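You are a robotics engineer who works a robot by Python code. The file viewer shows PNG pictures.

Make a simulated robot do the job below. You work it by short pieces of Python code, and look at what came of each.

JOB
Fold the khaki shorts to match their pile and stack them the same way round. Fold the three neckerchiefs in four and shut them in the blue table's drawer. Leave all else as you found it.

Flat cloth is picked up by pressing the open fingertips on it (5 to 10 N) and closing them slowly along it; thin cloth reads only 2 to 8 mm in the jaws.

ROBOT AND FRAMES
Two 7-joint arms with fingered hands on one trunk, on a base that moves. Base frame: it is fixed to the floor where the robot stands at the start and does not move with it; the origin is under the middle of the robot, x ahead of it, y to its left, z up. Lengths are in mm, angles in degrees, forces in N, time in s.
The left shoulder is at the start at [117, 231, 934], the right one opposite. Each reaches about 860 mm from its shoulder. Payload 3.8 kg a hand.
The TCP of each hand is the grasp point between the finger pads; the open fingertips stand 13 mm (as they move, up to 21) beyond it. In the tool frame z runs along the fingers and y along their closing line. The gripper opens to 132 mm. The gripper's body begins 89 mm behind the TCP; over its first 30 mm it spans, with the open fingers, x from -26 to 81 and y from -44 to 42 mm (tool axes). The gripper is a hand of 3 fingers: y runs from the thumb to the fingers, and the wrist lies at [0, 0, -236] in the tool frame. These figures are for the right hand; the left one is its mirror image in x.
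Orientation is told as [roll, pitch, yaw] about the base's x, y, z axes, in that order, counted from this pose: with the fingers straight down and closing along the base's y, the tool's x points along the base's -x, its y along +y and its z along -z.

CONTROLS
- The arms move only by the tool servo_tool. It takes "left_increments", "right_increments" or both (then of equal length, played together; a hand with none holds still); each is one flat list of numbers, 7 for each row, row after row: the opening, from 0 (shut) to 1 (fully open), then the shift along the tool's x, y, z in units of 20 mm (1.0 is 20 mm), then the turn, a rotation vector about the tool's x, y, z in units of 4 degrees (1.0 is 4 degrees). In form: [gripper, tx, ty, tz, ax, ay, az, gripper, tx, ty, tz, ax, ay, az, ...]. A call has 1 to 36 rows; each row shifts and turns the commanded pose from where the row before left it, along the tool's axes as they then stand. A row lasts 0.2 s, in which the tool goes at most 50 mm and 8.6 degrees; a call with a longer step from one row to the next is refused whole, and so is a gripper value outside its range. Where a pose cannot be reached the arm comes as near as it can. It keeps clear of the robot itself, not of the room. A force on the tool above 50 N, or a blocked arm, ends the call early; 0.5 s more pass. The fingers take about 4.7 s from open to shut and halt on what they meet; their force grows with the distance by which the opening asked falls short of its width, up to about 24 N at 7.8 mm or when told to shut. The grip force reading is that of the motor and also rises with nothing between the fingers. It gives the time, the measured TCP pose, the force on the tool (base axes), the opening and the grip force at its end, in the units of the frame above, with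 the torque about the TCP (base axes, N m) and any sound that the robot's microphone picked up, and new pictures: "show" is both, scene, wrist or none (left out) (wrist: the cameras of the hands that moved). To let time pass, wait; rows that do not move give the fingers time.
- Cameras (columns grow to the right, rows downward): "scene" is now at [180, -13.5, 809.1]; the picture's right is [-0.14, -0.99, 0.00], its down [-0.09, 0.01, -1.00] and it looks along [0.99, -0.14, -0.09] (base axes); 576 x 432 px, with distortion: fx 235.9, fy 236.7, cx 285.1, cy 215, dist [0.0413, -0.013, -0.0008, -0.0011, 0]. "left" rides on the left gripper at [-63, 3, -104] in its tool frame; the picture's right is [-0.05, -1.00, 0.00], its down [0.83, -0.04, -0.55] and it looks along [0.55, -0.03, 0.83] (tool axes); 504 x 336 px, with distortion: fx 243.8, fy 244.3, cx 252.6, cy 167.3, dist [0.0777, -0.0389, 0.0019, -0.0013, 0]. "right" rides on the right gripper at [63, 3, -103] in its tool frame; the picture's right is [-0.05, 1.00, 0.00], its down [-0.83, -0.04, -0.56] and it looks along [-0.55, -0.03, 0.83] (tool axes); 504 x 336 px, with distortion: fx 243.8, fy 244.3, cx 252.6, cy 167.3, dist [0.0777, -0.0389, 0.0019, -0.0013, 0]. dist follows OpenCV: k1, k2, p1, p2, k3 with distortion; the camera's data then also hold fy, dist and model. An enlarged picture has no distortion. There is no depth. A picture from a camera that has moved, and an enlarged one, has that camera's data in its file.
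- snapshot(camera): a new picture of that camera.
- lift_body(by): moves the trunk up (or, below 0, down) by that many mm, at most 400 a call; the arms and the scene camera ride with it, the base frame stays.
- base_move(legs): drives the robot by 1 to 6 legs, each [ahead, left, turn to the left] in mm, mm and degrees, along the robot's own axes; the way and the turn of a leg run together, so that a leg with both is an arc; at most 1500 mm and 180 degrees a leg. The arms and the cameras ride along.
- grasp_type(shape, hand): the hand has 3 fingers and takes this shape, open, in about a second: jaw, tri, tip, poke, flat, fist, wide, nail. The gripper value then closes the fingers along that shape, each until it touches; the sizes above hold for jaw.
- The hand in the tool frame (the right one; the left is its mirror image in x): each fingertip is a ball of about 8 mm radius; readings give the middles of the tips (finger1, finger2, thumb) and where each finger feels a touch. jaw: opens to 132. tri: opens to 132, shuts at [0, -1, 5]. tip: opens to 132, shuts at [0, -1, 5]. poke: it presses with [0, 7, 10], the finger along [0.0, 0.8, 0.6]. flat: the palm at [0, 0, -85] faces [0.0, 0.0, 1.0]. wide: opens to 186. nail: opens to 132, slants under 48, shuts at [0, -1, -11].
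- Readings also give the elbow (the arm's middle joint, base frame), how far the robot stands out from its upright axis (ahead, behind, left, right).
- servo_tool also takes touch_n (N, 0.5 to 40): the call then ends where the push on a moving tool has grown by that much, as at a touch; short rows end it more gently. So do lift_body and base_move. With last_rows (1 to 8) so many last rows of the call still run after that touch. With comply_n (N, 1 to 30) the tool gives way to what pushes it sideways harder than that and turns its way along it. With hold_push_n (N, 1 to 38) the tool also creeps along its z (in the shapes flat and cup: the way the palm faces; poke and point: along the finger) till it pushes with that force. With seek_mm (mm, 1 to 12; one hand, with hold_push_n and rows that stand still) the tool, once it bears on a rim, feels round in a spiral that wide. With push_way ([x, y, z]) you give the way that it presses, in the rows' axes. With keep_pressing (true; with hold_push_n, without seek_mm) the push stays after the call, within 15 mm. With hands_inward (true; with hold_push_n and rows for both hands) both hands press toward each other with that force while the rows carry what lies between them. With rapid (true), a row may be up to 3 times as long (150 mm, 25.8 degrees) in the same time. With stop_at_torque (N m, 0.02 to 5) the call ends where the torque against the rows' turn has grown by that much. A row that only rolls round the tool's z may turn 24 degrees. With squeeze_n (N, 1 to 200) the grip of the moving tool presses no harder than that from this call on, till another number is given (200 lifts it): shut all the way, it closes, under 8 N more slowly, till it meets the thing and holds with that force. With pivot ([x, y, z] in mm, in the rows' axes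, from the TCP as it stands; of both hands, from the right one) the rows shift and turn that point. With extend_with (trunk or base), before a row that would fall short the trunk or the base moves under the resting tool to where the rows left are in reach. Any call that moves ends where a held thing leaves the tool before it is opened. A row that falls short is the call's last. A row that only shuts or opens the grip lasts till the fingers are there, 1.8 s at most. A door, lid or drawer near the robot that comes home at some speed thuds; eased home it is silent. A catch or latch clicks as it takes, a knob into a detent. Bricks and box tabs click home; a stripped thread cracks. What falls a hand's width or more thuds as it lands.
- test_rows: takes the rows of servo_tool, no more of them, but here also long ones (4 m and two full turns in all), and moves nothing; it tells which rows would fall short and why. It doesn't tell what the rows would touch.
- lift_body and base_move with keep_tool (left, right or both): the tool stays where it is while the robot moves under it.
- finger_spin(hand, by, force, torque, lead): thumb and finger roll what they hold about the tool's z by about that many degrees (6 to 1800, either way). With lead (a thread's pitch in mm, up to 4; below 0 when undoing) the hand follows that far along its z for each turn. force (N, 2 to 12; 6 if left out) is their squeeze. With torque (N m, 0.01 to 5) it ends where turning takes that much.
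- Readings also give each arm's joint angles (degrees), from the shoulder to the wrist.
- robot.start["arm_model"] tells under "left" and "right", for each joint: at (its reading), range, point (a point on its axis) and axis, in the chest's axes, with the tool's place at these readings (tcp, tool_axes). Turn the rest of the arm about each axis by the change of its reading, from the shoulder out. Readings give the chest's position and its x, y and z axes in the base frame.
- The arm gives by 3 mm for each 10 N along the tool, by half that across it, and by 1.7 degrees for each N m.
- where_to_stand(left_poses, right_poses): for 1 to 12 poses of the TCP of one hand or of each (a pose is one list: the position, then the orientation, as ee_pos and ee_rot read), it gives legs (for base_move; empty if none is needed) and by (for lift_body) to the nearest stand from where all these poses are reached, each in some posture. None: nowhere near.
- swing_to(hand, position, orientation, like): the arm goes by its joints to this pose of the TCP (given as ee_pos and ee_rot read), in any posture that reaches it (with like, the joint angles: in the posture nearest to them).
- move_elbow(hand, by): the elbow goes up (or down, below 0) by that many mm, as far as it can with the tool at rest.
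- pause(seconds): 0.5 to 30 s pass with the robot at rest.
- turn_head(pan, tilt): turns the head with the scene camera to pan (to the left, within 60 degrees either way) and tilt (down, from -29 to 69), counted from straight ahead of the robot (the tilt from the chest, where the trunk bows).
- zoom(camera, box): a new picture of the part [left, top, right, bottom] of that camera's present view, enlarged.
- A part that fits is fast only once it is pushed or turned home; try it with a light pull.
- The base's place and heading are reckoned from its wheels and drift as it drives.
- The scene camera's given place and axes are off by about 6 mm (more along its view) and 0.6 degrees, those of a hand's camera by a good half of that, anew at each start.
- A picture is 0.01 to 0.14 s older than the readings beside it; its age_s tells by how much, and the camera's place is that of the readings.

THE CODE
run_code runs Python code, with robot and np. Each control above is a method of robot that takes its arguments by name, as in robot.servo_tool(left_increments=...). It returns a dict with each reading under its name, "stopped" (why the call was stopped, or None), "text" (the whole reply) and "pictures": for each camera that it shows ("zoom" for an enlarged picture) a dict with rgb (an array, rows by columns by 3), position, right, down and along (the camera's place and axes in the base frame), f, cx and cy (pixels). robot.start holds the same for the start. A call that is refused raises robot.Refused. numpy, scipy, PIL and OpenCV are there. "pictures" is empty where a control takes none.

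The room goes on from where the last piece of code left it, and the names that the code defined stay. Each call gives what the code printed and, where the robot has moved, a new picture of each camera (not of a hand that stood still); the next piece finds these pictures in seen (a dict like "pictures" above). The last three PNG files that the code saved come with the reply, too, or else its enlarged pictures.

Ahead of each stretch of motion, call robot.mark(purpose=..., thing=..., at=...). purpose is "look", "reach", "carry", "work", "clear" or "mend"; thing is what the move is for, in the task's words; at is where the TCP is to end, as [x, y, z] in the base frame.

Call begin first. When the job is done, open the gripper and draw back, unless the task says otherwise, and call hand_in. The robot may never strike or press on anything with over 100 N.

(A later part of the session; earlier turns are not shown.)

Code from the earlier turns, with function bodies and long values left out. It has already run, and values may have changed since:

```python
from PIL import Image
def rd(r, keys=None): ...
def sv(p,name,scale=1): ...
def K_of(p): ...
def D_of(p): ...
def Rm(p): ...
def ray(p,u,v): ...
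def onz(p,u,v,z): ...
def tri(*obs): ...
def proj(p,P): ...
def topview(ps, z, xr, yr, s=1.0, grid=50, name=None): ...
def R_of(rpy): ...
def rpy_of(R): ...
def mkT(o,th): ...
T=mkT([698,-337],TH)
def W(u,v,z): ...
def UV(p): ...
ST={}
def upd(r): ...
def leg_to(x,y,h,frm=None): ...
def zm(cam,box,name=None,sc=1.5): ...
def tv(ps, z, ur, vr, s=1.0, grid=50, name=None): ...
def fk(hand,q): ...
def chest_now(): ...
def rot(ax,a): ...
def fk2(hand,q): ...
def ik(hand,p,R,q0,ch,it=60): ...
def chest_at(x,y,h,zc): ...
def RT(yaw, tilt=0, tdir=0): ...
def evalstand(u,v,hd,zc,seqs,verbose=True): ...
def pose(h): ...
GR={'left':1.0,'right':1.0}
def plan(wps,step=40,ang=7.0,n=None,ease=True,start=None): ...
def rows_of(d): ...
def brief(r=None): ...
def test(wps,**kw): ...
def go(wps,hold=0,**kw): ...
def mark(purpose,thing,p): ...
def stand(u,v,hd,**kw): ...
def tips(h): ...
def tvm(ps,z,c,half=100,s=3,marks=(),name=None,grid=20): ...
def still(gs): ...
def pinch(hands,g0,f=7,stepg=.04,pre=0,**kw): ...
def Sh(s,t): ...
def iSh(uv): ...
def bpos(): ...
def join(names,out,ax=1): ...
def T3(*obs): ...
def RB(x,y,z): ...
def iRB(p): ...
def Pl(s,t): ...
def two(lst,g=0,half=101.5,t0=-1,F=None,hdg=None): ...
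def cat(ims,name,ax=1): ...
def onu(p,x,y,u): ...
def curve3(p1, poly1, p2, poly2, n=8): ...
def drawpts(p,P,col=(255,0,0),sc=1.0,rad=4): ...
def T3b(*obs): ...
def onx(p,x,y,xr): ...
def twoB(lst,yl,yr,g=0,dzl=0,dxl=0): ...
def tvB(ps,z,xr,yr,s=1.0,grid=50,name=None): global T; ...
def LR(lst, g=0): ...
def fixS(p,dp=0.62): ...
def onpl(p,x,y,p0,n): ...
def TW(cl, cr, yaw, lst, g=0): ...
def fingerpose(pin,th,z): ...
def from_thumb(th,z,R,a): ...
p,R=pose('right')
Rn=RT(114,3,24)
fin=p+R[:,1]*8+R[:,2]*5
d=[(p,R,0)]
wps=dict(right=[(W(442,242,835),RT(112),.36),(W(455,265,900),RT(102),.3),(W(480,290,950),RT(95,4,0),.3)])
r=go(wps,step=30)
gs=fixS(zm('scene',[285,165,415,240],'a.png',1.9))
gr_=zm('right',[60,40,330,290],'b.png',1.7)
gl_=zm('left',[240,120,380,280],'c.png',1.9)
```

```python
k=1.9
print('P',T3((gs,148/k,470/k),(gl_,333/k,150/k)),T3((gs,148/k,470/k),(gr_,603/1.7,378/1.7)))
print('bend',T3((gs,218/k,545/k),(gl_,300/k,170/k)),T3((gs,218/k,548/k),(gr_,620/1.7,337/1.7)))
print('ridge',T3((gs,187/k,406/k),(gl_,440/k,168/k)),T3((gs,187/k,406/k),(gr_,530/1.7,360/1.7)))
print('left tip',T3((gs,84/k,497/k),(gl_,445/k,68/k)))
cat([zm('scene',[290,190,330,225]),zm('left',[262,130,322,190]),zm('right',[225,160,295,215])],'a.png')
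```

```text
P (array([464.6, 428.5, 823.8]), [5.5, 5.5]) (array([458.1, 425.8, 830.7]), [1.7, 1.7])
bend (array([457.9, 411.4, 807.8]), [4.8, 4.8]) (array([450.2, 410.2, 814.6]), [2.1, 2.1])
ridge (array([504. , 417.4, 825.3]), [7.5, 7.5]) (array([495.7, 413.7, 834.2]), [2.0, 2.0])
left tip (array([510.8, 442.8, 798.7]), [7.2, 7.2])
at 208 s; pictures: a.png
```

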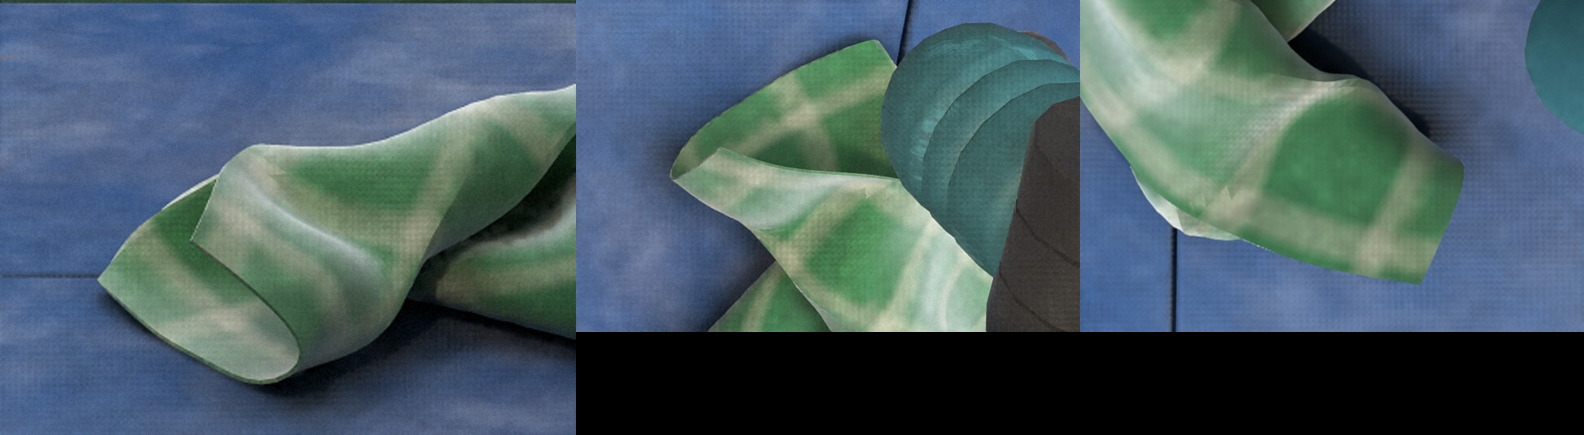

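```python
Rp=RT(-5,14,5)
wps=dict(right=[(W(470,370,925),RT(45,10,5),.27),(W(464,412,868),Rp,.27)],left=[(W(370,590,1010),RT(90,12,0),.36),(W(340,650,1020),RT(90,14,0),.36)])
r=test(dict(right=wps['right']+[(W(474,414,826),Rp,.27)],left=wps['left']+wps['left'][-1:]))
if 'every row' in r['text']:
    mark('reach','green neckerchief',W(474,414,826)); r=go(wps)
    gs=fixS(zm('scene',[280,160,360,235]));gr_=zm('right',[130,30,380,220]);cat([gs,gr_],'a.png')
    _=tvm([gr_],828,(475,415),half=70,s=5,marks=[UV(t) for t in tips('right')],name='t.png',grid=20)
```

```text
17 rows: every row is in reach
left fingertips at the last pose, as now bent (base frame): [[1167.0, 224.0, 1007.0], [1161.0, 200.0, 1007.0], [1225.0, 196.0, 1024.0]]
right fingertips at the last pose, as now bent (base frame): [[1261.0, -28.0, 820.0], [1283.0, -35.0, 826.0], [1253.0, -85.0, 821.0]]
t 211.3 stopped None
  l uvz [ 340.1  649.9 1019.8] rpyT [-13.7   0.2  89.8] F [-0.2, -0.1, -0.4] open 47.4 ff 0.0 q [104, 69, -56, 109, -90, 98, 64]
  r uvz [463.4 412.  867.9] rpyT [  2.8 -13.5  -5.2] F [0.5, 0.4, 0.2] open 35.0 ff 0.1 q [102, 35, -69, 69, 74, -81, -29]
   left joints allow a turn about the tool's z of [230.0, -100.0]
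   right joints allow a turn about the tool's z of [260.0, -140.0]
at 211 s; pictures: scene, right, left, a.png, t.png
```

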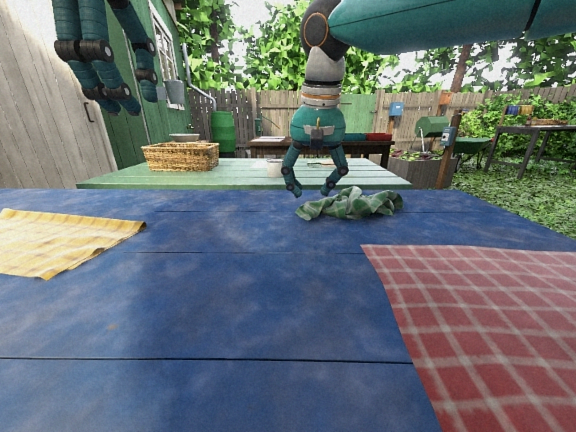

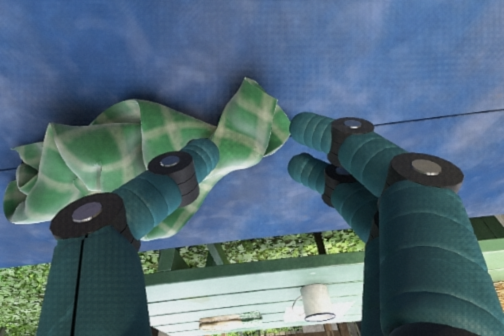

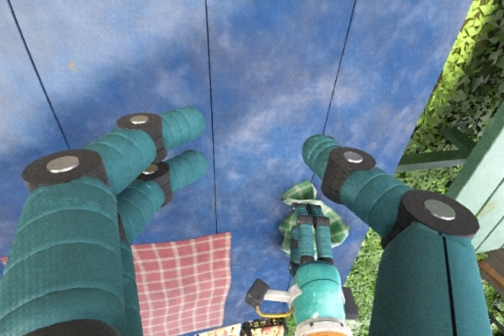

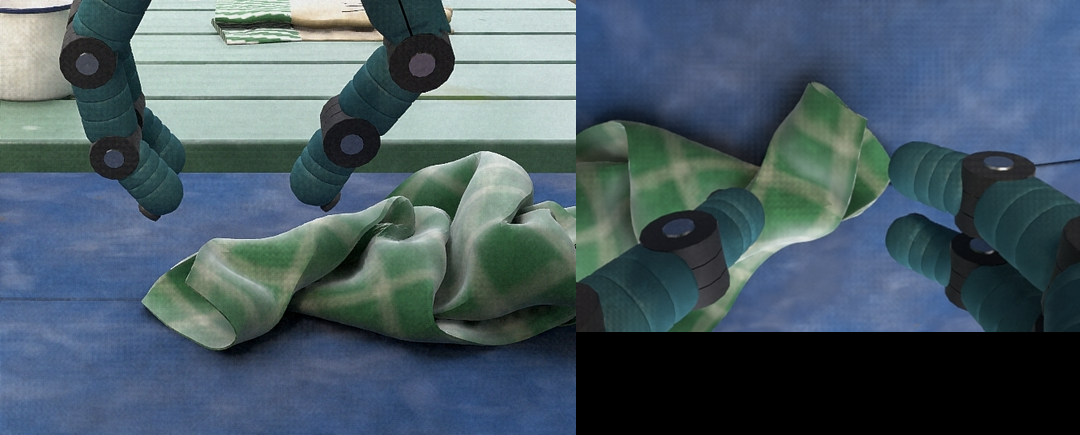

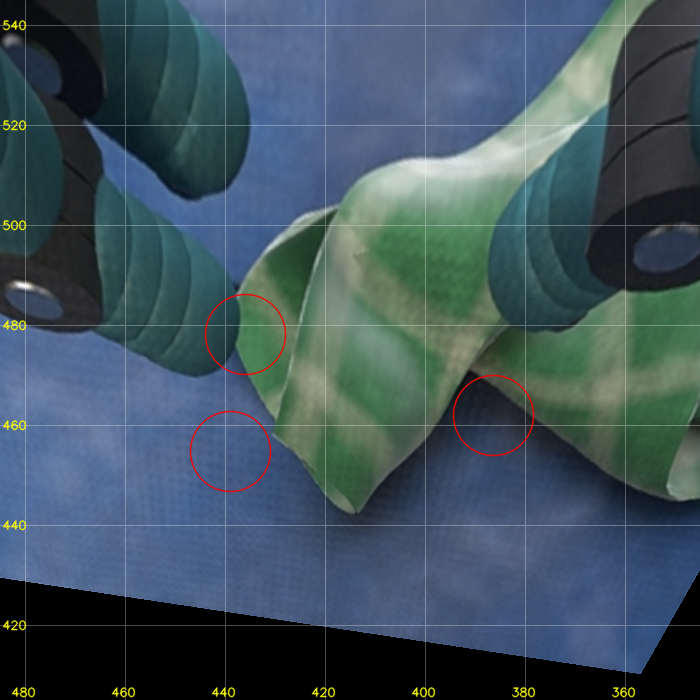

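```python
Rp=RT(-14,12,5)
r=go(dict(right=[(W(469,414,845),Rp,.27),(W(472,414,825),Rp,.27)]),step=15)
mark('work','green neckerchief',W(472,414,825))
r=upd(robot.servo_tool(right_increments=still([.2,.13,.06,0,0,0])));GR['right']=0;brief(r)
gs=fixS(zm('scene',[280,170,360,235]));gr_=zm('right',[150,60,360,220]);cat([gs,gr_],'a.png')
```

```text
t 212.4 stopped None
  l uvz [ 340.1  649.7 1019.8] rpyT [-13.6   0.2  89.9] F [-0.1, -0.1, -0.5] open 47.4 ff 0.0 q [104, 69, -56, 109, -90, 98, 64]
  r uvz [472.5 414.4 825.3] rpyT [  4.  -11.4 -14.3] F [0.5, 0.5, 0.0] open 35.0 ff 0.1 q [99, 30, -69, 61, 72, -79, -24]
   right joints allow a turn about the tool's z of [200.0, -150.0]
t 214.7 stopped None
  l uvz [ 340.1  649.7 1019.8] rpyT [-13.6   0.2  89.9] F [-0.2, -0.1, -0.4] open 47.4 ff 0.1 q [104, 69, -56, 109, -90, 98, 64]
  r uvz [472.4 414.  825.5] rpyT [  4.  -11.4 -14.3] F [0.5, 0.4, -0.1] open 5.0 ff 24.4 q [99, 30, -69, 61, 72, -79, -24]
   left_mean force [-0.13, -0.14, -0.47]
   right_mean force [0.46, 0.44, -0.15]
   right joints allow a turn about the tool's z of [200.0, -150.0]
at 215 s; pictures: scene, right, a.png
```

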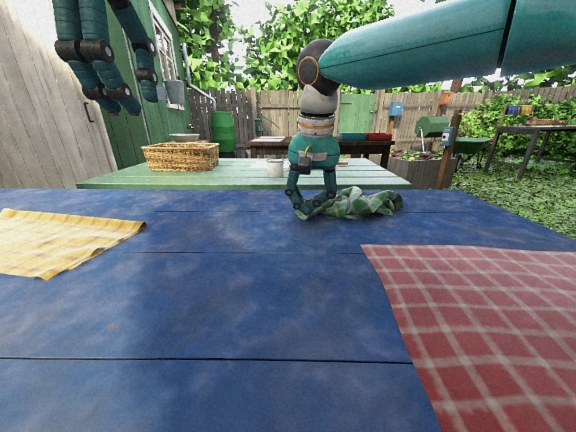

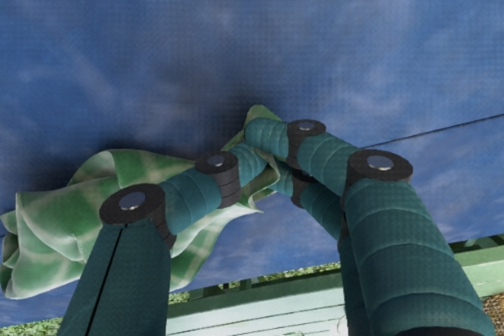

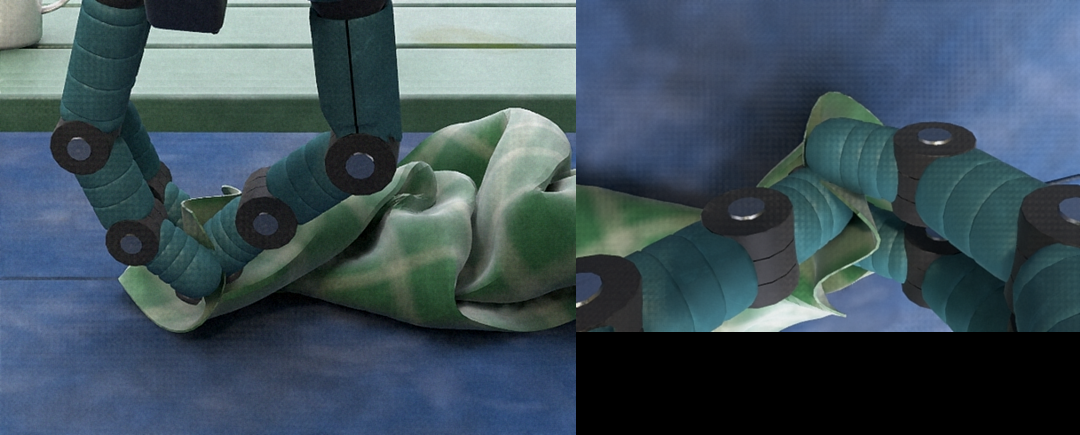

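```python
wps=dict(right=[(W(472,410,900),RT(-5,14,3),0),(W(465,400,1050),RT(25,24,0),0),(W(435,415,1200),RT(62,35,0),0),(W(390,440,1290),RT(90,42,0),0)])
r=test(wps,step=32)
if 'every row' in r['text']:
    mark('carry','green neckerchief',wps['right'][-1][0]); r=go(wps,step=32)
    r=upd(robot.turn_head(pan=0,tilt=5))
```

```text
18 rows: every row is in reach
right fingertips at the last pose, as now bent (base frame): [[1183.0, -21.0, 1286.0], [1187.0, 3.0, 1282.0], [1189.0, -10.0, 1291.0]]
t 218.8 stopped None
  l uvz [ 340.9  649.8 1019.2] rpyT [-14.1   0.2  89.9] F [-0.4, -0.2, -0.3] open 47.4 ff 0.1 q [103, 69, -56, 109, -91, 97, 64]
  r uvz [ 389.3  441.2 1290. ] rpyT [-42.2   0.   89.8] F [1.5, 1.0, 0.0] open 2.6 ff 24.0 q [141, 43, -64, 79, 79, -102, -115]
   right joints allow a turn about the tool's z of [290.0, -50.0]
at 220 s; pictures: scene, right
```

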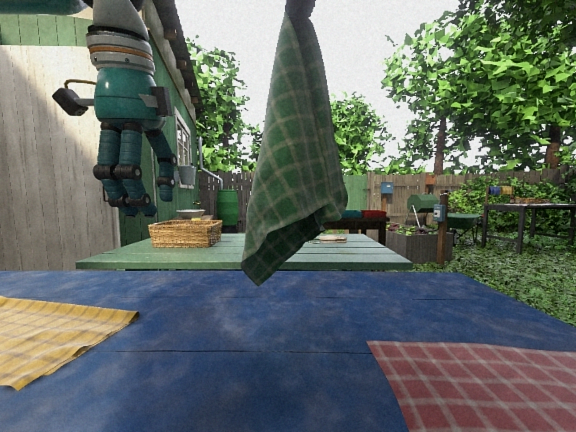

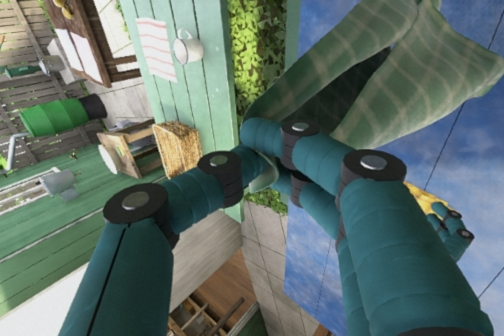

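```python
r=upd(robot.pause(seconds=1.5))
h1=fixS(zm('scene',[220,0,370,300],'a.png',1.9));h1b=fixS(zm('scene',[280,160,370,250],'b.png',1.6));h2=zm('right',[230,0,504,170],'c.png',1.8)
```

```text
at 226 s; pictures: scene, a.png, b.png, c.png
```

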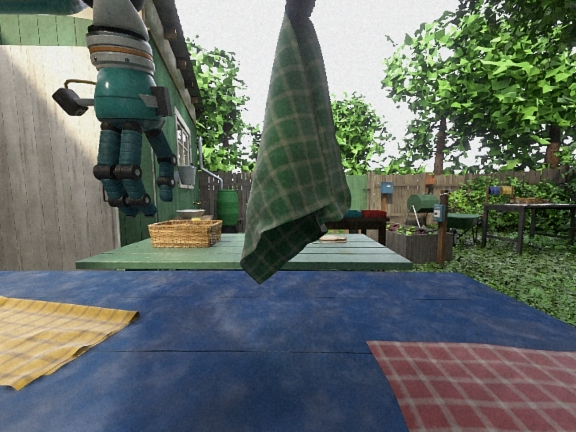

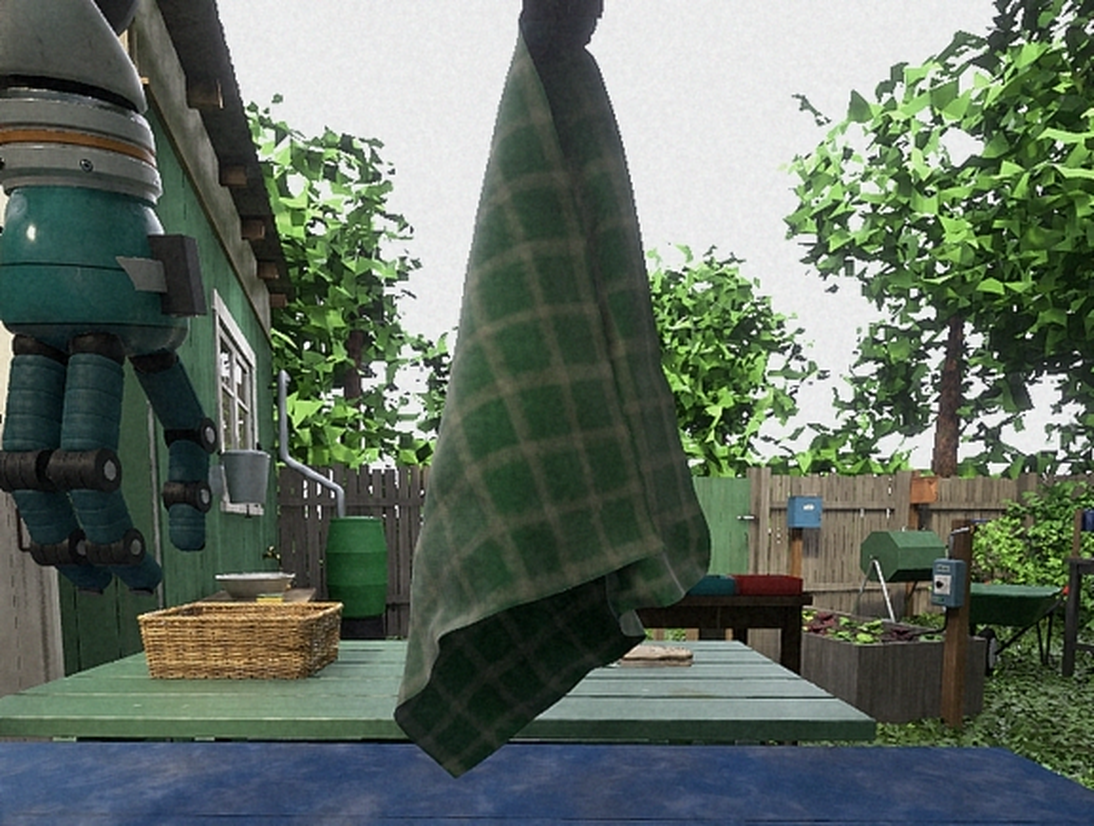

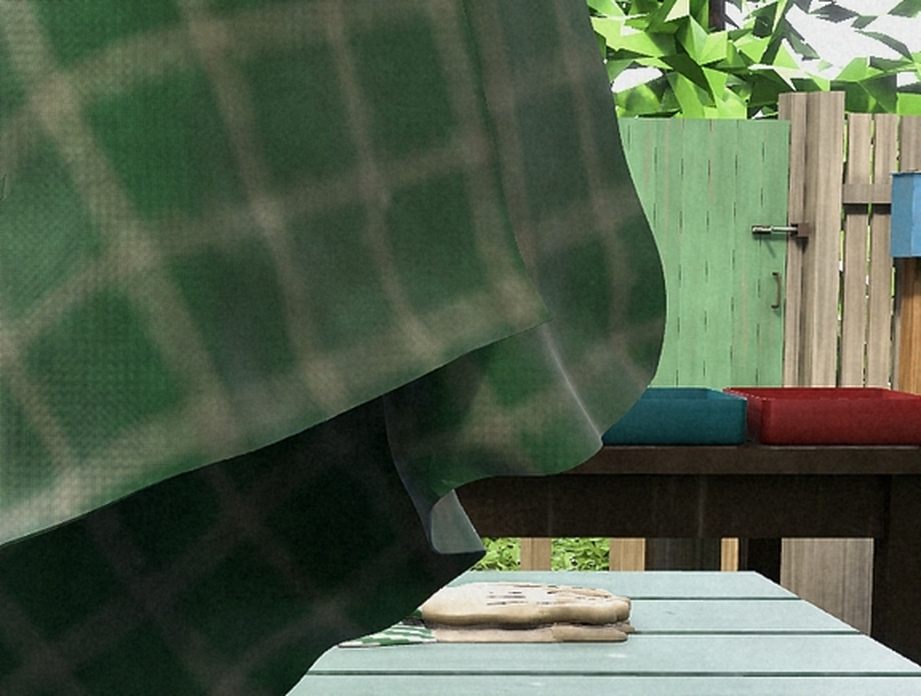

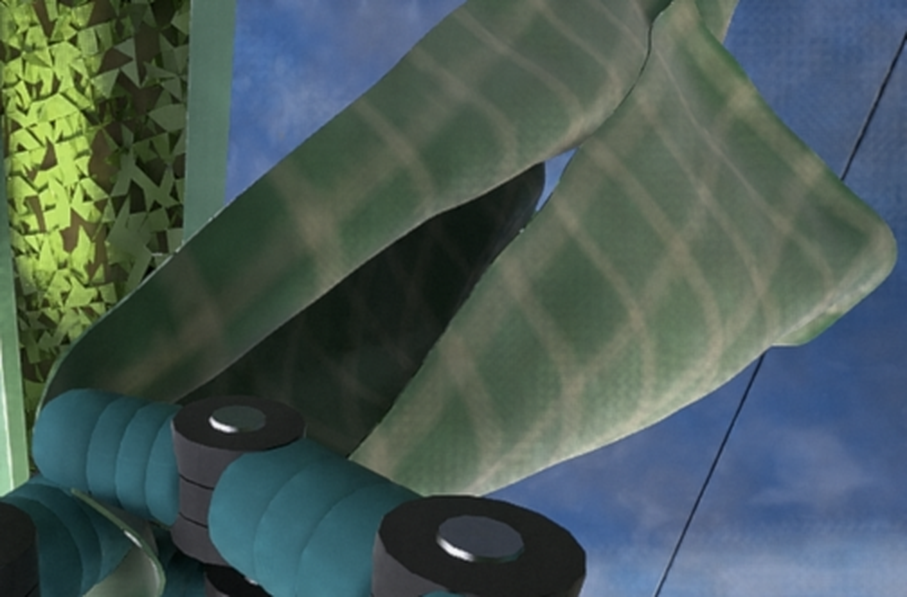

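```python
wps=dict(right=[(W(390,435,1290),RT(35,42,0),0),(W(390,430,1290),RT(-30,42,0),0)],left=[(W(365,640,1015),RT(90,32,-60),.42),(W(380,620,1010),RT(92,58,-88),.42)])
r=test(wps,ang=7)
if 'every row' in r['text']:
    mark('reach','green neckerchief',wps['left'][-1][0]); r=go(wps,ang=7)
    r=upd(robot.pause(seconds=2))
    h1=fixS(zm('scene',[220,0,380,300],'a.png',1.9));L22=robot.snapshot(camera='left')['pictures']['left'];sv(L22,'b.png',1.8)
```

```text
19 rows: every row is in reach
left fingertips at the last pose, as now bent (base frame): [[1193.0, 175.0, 997.0], [1190.0, 162.0, 1017.0], [1255.0, 155.0, 1007.0]]
right fingertips at the last pose, as now bent (base frame): [[1182.0, -12.0, 1282.0], [1198.0, -24.0, 1296.0], [1185.0, -21.0, 1290.0]]
t 230.3 stopped None
  l uvz [ 379.7  620.3 1010.2] rpyT [ 0.3 57.8 92.5] F [-0.1, -0.2, -0.8] open 54.7 ff 0.0 q [75, 69, -37, 86, -50, 71, 29]
  r uvz [ 390.8  429.9 1289.6] rpyT [ 24.  -35.7 -37.4] F [1.5, 1.1, -0.4] open 0.0 ff 23.9 q [139, 44, -60, 80, 77, -104, 3]
   left joints allow a turn about the tool's z of [210.0, -160.0]
   right joints allow a turn about the tool's z of [170.0, -170.0]
at 233 s; pictures: scene, right, left, a.png, b.png
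```

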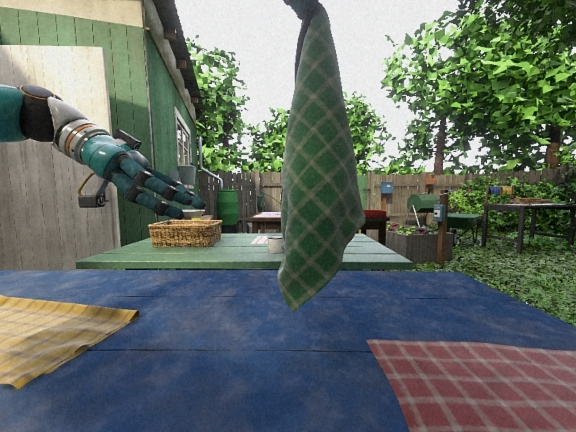

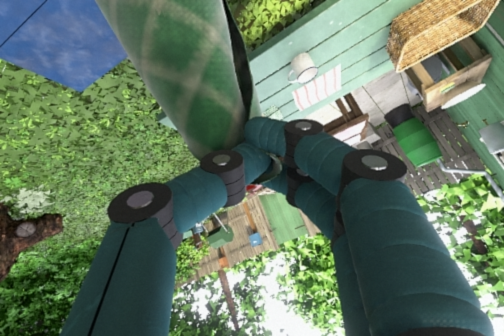

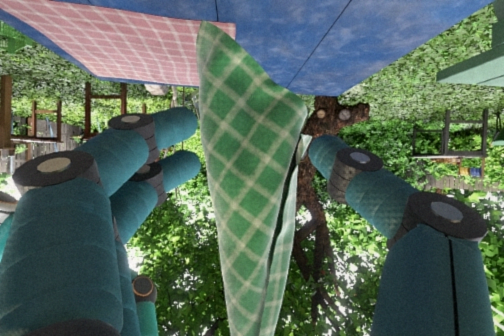

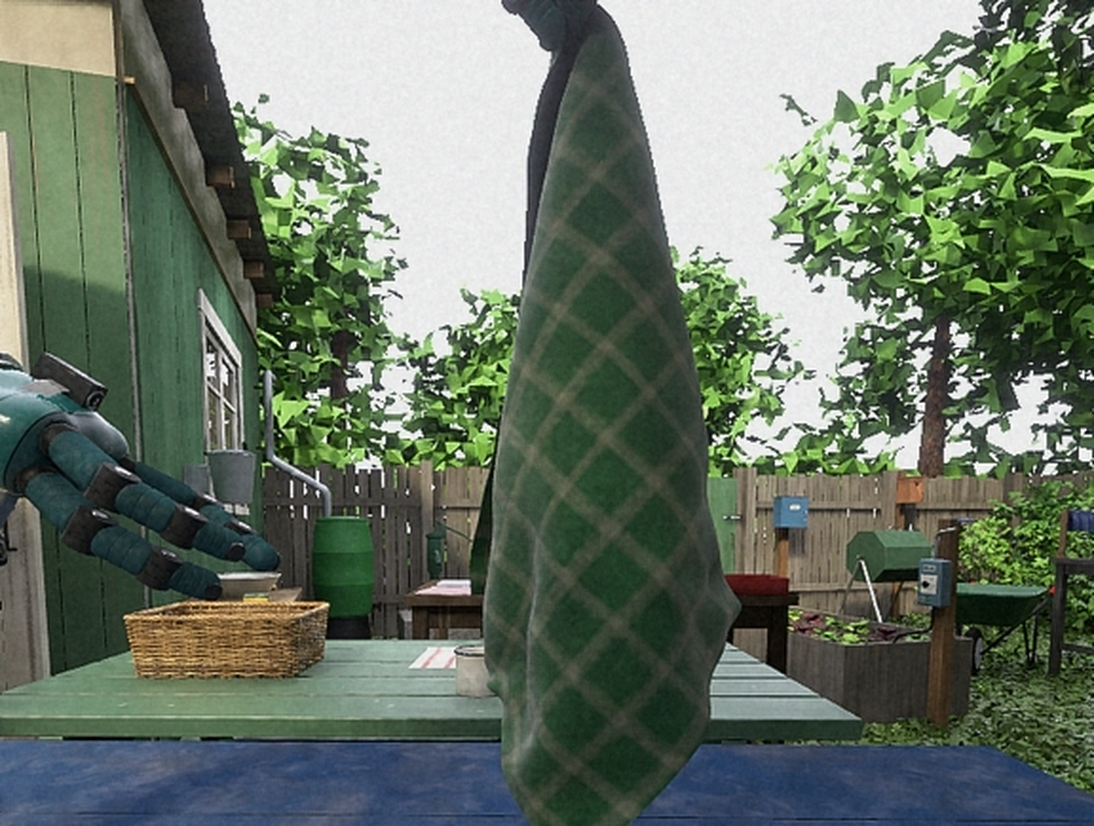

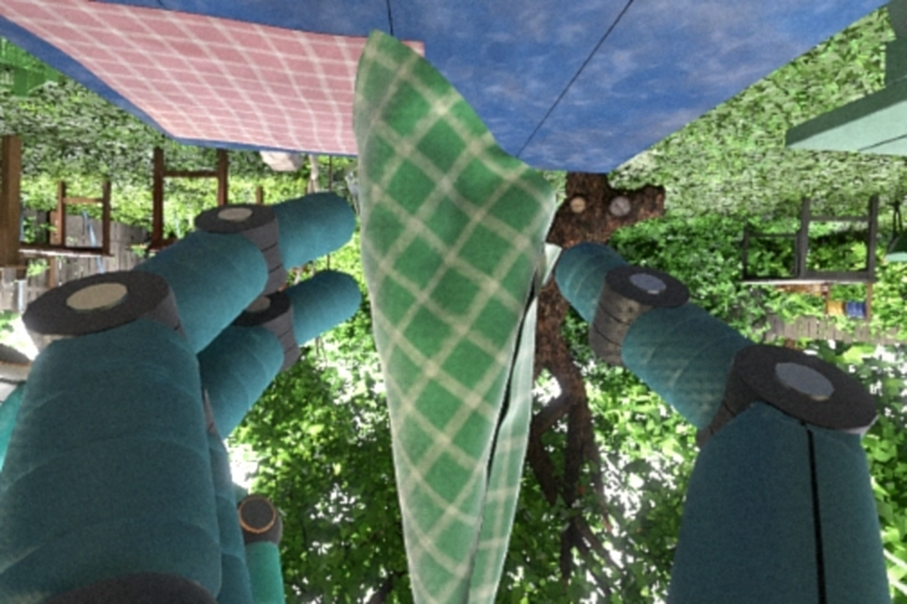

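```python
h1=fixS(zm('scene',[255,170,325,270]));h3=zm('left',[255,80,345,210]);cat([h1,h3],'a.png')
sv(np.hstack([np.array(Image.fromarray(h3['rgb']).resize((h3['rgb'].shape[1]*2,h3['rgb'].shape[0]*2),Image.LANCZOS))]),'b.png')
```

```text
at 237 s; pictures: a.png, b.png
```

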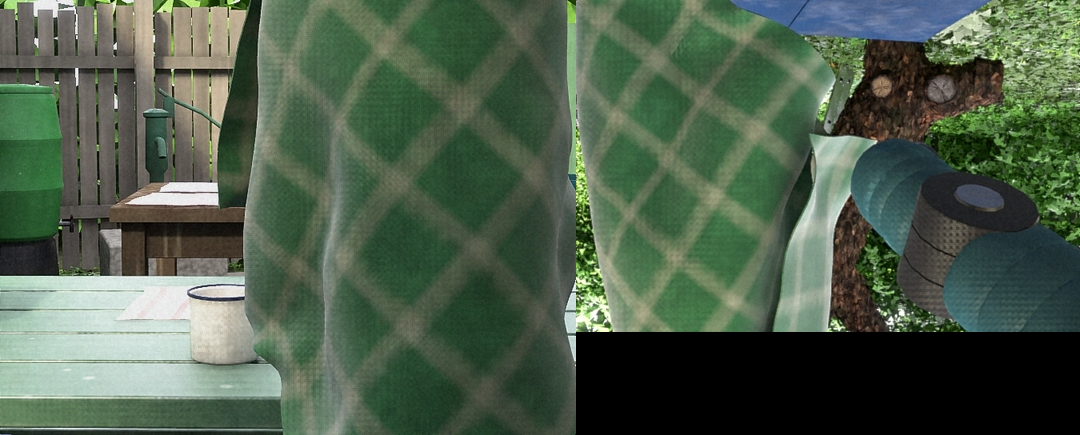

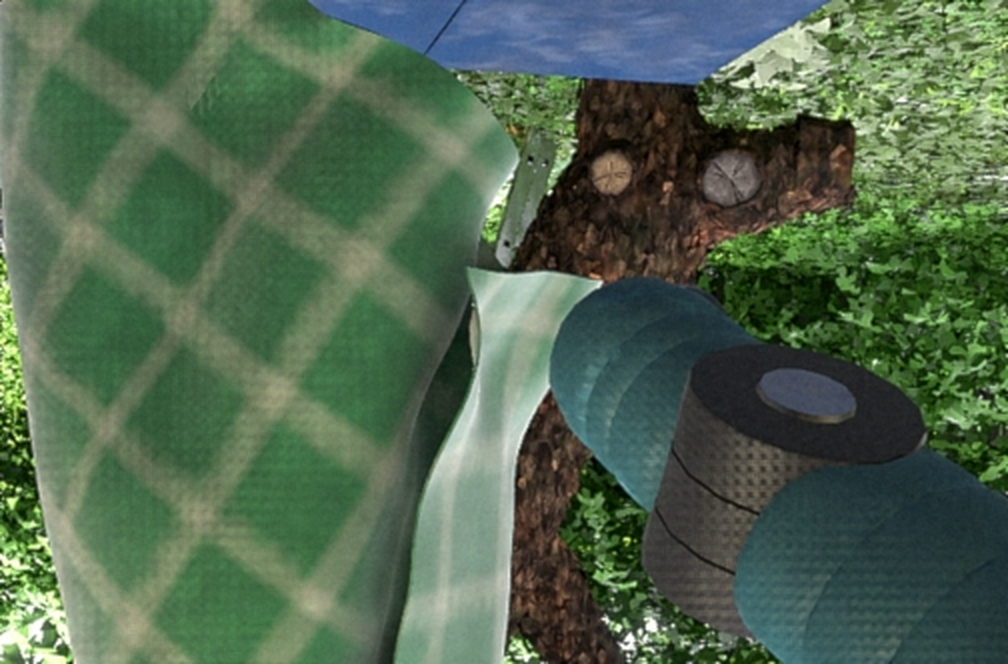

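```python
print('corner',T3((h1,219,207),(h3,234,133.5)))
print('side edge');[print(x) for x in curve3(h1,[(219,207),(218,150),(228,100),(240,40),(250,0)],h3,[(234,134),(240,175),(232,205),(212,250),(199,330)],5)]
def onv(p,x,y,v):
    o,d=ray(p,x,y);ou=UV(o);du=np.array([d[:2]@T['U'],d[:2]@T['V'],d[2]]);return (ou+du*(v-ou[1])/du[1]).round(1)
print('flap far end',onv(h3,300,141,440),onv(h3,300,141,420),'lobe end',onv(h3,259,78,455),onv(h3,222,175,455), 'lobe left',onu(h1,247,250,400),onu(h1,252,180,400))
print(UV(h3['position']),UV(h1['position']))
print('upper fingers',[UV(t) for t in tips('left')])
hz=fixS(zm('scene',[130,170,210,230]));sv(drawpts(hz,tips('left'),sc=1.3,rad=8),'a.png')
```

```text
corner (array([432.7, 477.9, 980.7]), [0.8, 0.8])
side edge
([432.9, 477.8, 981.3], 0.2)
([434.9, 478.2, 1002.6], 0.2)
([429.1, 474.2, 1023.0], 0.0)
([425.9, 470.0, 1042.9], 0.1)
([424.7, 465.2, 1062.7], 0.2)
flap far end [474. 440. 977.] [480.8 420.  974.7] lobe end [448.1 455.  951. ] [433.2 455.  996.4] lobe left [400.  466.1 968.4] [400.  464.2 994.3]
[ 372.7  740.8 1012.6] [  20.7  459.9 1017.9]
upper fingers [array([344.3, 621.5, 997.5]), array([ 345.7,  608.2, 1017.2]), array([ 416.6,  618.7, 1008.4])]
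at 240 s; pictures: a.png
```

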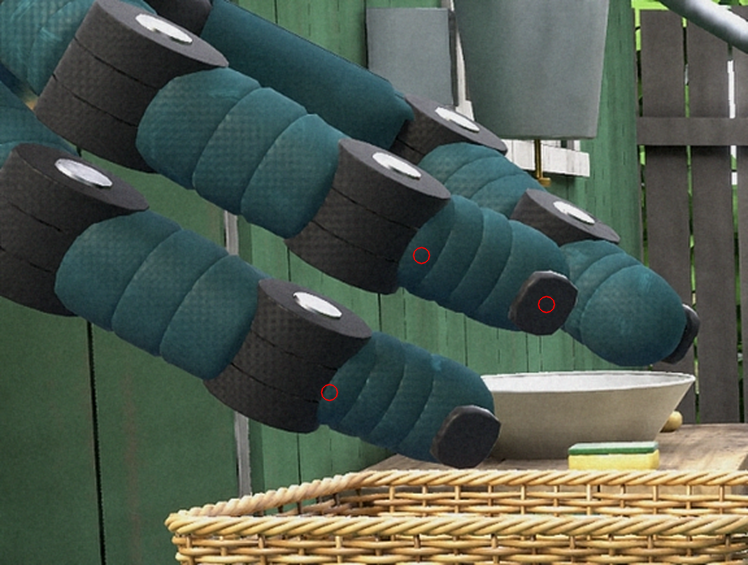

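```python
Rg=RT(102,65,-78);a=19
pg=from_thumb((450,475),996,Rg,a);print(UV(pg))
wps=dict(left=[(pg-Rg[:,2]*75+[0,0,-12],Rg,.17),(pg-Rg[:,2]*38,Rg,.17)])
r=test(dict(left=wps['left']+[(pg,Rg,.17)]),step=22)
if 'every row' in r['text']:
    mark('reach','green neckerchief',pg); r=go(wps,step=22)
    h1=fixS(zm('scene',[235,170,315,240]));h3=zm('left',[170,70,340,200]);cat([drawpts(h1,tips('left')),drawpts(h3,tips('left'))],'a.png')
```

```text
[430.7 474.6 997.7]
9 rows: every row is in reach
left fingertips at the last pose, as now bent (base frame): [[1200.0, 14.0, 984.0], [1199.0, 4.0, 1006.0], [1272.0, 6.0, 995.0]]
t 241.3 stopped None
  l uvz [ 423.3  508.  1014. ] rpyT [ -0.4  64.8 101.4] F [-0.2, 0.4, -0.4] open 22.2 ff 0.1 q [80, 58, -43, 88, -60, 51, 43]
  r uvz [ 390.6  430.  1289.8] rpyT [ 23.9 -35.8 -37.3] F [2.2, 0.9, 0.0] open 0.0 ff 23.4 q [139, 44, -60, 80, 77, -104, 3]
   left joints allow a turn about the tool's z of [220.0, -200.0]
at 242 s; pictures: scene, left, a.png
```

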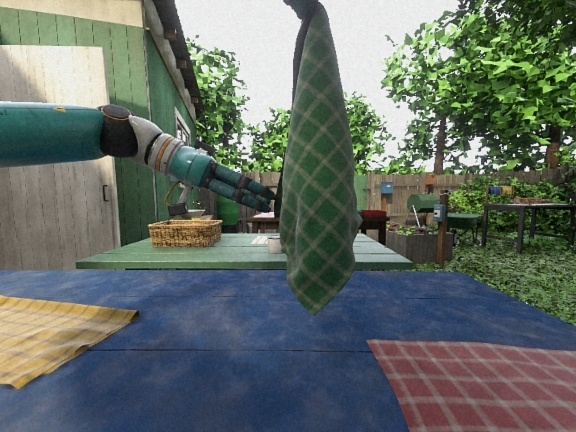

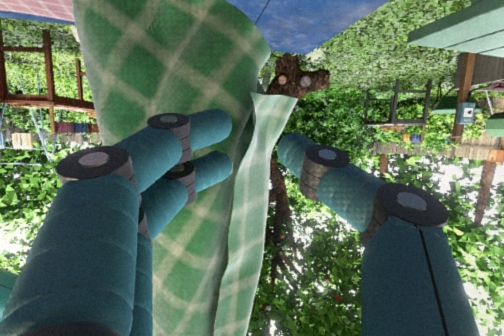

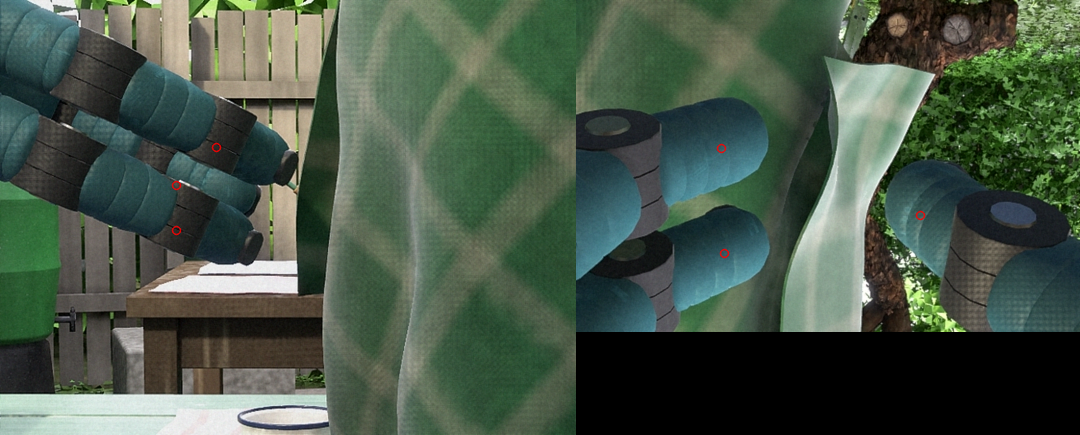

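```python
print([UV(t) for t in tips('left')])
for v in(486,490,494): print(onv(h3,248,58,v),onv(h3,254,130,v-2),onv(h3,358,73,v-35))
h1=fixS(zm('scene',[235,170,315,240]));h3b=zm('left',[170,70,340,200]);cat([h1,h3b],'a.png')
```

```text
[array([ 405.1,  504.6, 1001. ]), array([ 406.9,  494.2, 1022.6]), array([ 443.9,  508.9, 1012.3])]
[428.3 486.  980.4] [430.9 484.  995.8] [468.8 451.  976.8]
[427.4 490.  981. ] [429.9 488.  995.9] [467.2 455.  977.3]
[426.5 494.  981.6] [429.  492.  996.1] [465.5 459.  977.9]
at 242 s; pictures: a.png
```

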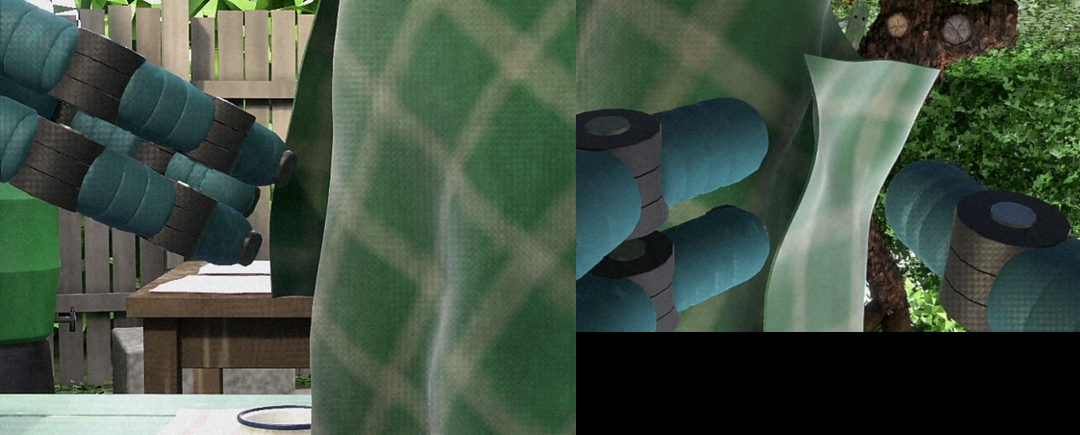

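```python
ims=[];ims2=[]
for i in range(4):
    r=upd(robot.pause(seconds=0.5));a1=zm('scene',[255,185,295,230]);a2=zm('left',[215,75,315,175])
    ims.append(a1['rgb'][:,130:430]);ims2.append(a2['rgb'][:,100:400]);print(r['time_s'])
sv(np.vstack([np.hstack(ims),np.hstack(ims2)]),'a.png')
print(a1['f'],a1['cx'],a2['f'])
```

```text
242.7
243.9
244.8
245.8
2290.6 385.7 816.4
at 246 s; pictures: scene, a.png
```

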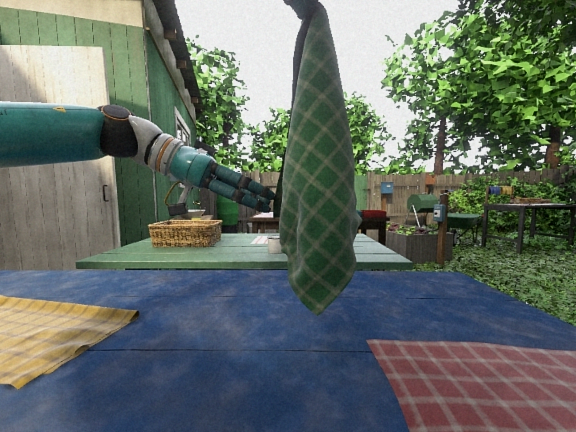

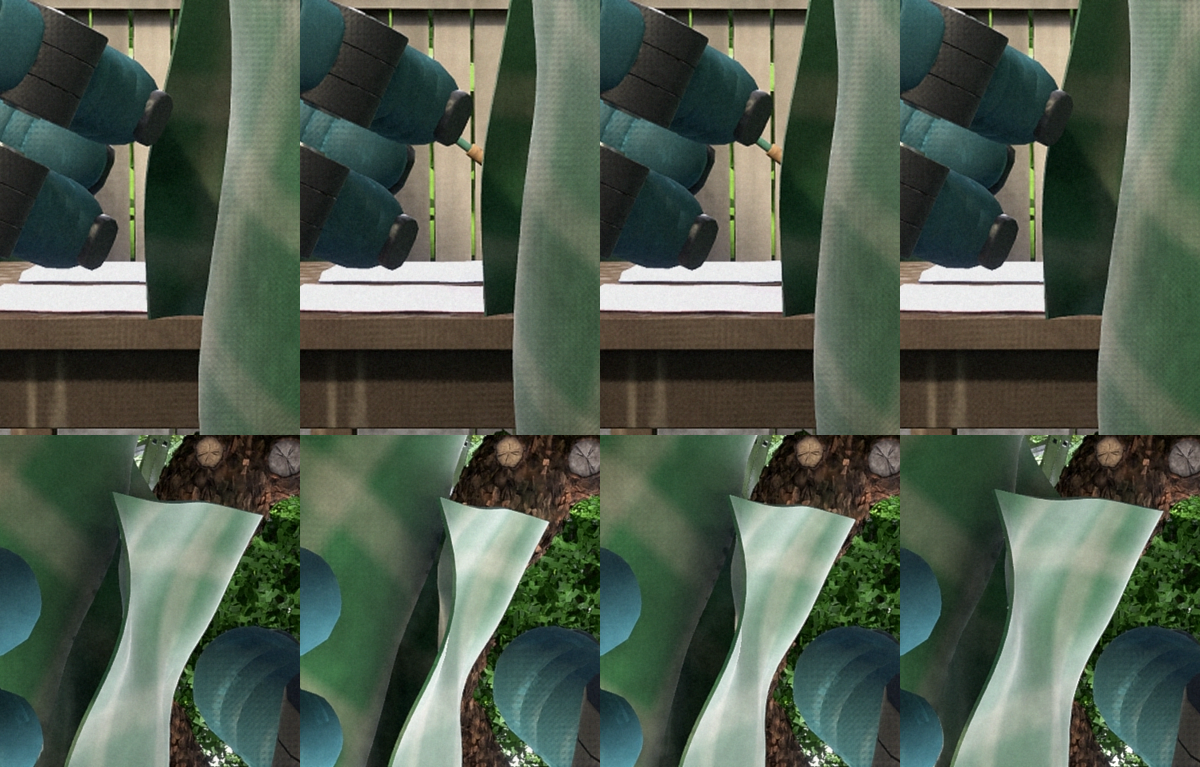

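```python
Rg=RT(100,68,-80)
wps=dict(left=[(W(424,498,1003),Rg,.15),(W(427,483,997),Rg,.15)])
mark('reach','green neckerchief',wps['left'][-1][0]); r=go(wps,step=10)
h1=zm('scene',[245,170,325,240]);h3=zm('left',[170,70,340,200]);cat([h1,h3],'a.png')
```

```text
t 247.6 stopped None
  l uvz [427.3 482.3 996.3] rpyT [  0.   68.3 100. ] F [-0.1, 0.1, -0.9] open 19.5 ff 0.0 q [78, 53, -42, 85, -59, 50, 38]
  r uvz [ 390.7  430.3 1289.8] rpyT [ 23.9 -35.8 -37.3] F [1.8, 1.0, 0.0] open 0.0 ff 23.8 q [139, 44, -60, 80, 77, -104, 3]
   left joints allow a turn about the tool's z of [210.0, -210.0]
at 248 s; pictures: scene, left, a.png
```

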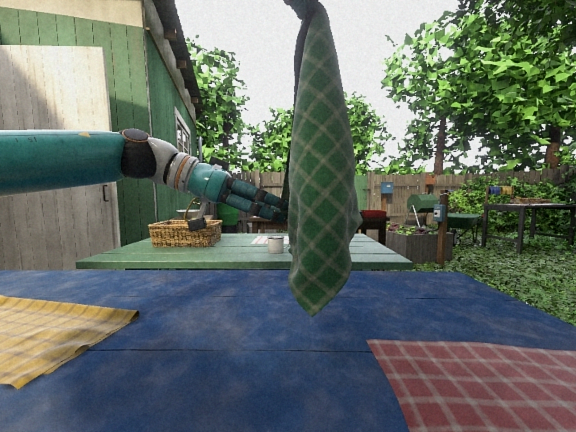

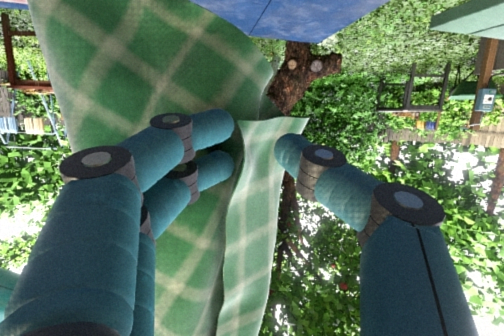

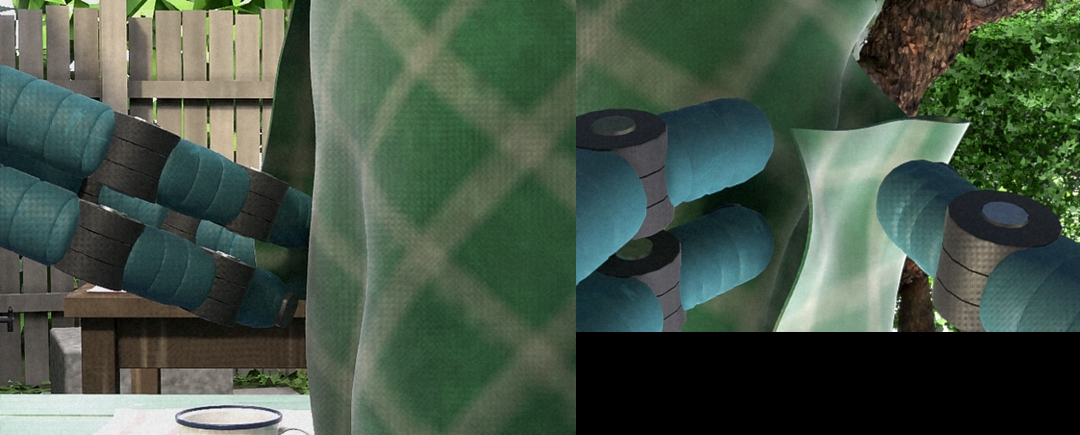

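```python
mark('work','green neckerchief',W(427,483,997))
r=upd(robot.servo_tool(left_increments=still([0,0,0])));GR['left']=0;brief(r)
h1=zm('scene',[245,170,325,240]);h3=zm('left',[170,70,340,200]);cat([h1,h3],'a.png')
```

```text
t 250.4 stopped None
  l uvz [427.2 482.3 996.7] rpyT [  0.   68.3 100. ] F [0.2, 0.2, -0.4] open 0.0 ff 24.0 q [78, 53, -42, 85, -59, 50, 38]
  r uvz [ 390.7  430.2 1289.6] rpyT [ 23.9 -35.8 -37.2] F [1.9, 0.9, -0.5] open 0.0 ff 24.6 q [139, 44, -60, 80, 77, -104, 3]
   left_mean force [-0.01, 0.05, -0.78]
   right_mean force [1.8, 0.89, -0.16]
   left joints allow a turn about the tool's z of [210.0, -210.0]
at 251 s; pictures: scene, left, a.png
```

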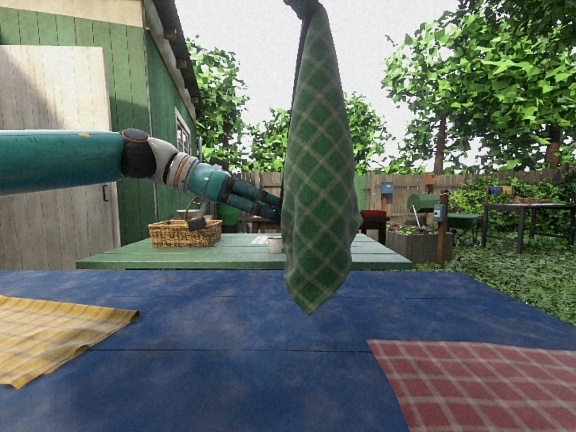

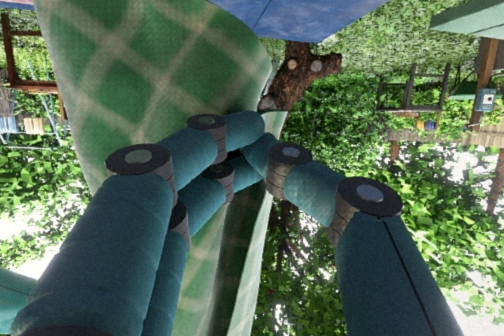

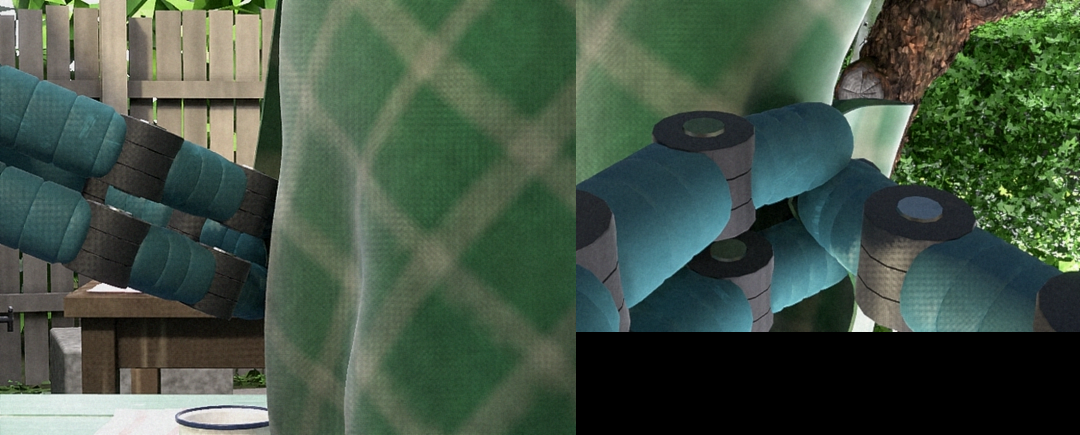

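```python
hd=bpos()[2];print(iRB(pose('left')[0]),iRB(pose('right')[0]))
wps=dict(right=[(RB(568,-45,1283),RT(-30,40,0),0),(RB(550,-90,1245),RT(-30,33,0),0),(RB(520,-135,1175),RT(-30,24,0),0)],
         left=[(RB(595,70,1045),RT(96,50,-72),0),(RB(565,120,1125),RT(93,28,-45),0),(RB(520,145,1175),RT(90,24,0),0)])
r=test(wps,step=22)
if 'every row' in r['text']:
    mark('work','green neckerchief',wps['left'][-1][0]); r=go(wps,step=22)
    _=zm('scene',[130,0,450,330],'a.png',1.9)
```

```text
[607.3  19.6 996.7] [ 570.9  -32.6 1289.6]
13 rows: every row is in reach
left fingertips at the last pose, as now bent (base frame): [[1185.0, 175.0, 1170.0], [1181.0, 151.0, 1170.0], [1185.0, 163.0, 1173.0]]
right fingertips at the last pose, as now bent (base frame): [[1106.0, -95.0, 1169.0], [1123.0, -110.0, 1176.0], [1110.0, -106.0, 1175.0]]
t 256.6 stopped None
  l uvz [ 340.5  608.3 1175.5] rpyT [-23.8  -0.1  90.1] F [0.0, 0.0, -0.8] open 0.0 ff 23.9 q [127, 65, -60, 100, -85, 104, 66]
  r uvz [ 338.8  328.3 1174.8] rpyT [ 12.4 -20.2 -32.3] F [0.6, 0.6, -0.3] open 0.0 ff 23.8 q [131, 63, -65, 100, 97, -101, 7]
   left joints allow a turn about the tool's z of [230.0, -100.0]
   right joints allow a turn about the tool's z of [160.0, -180.0]
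at 257 s; pictures: scene, right, left, a.png
```

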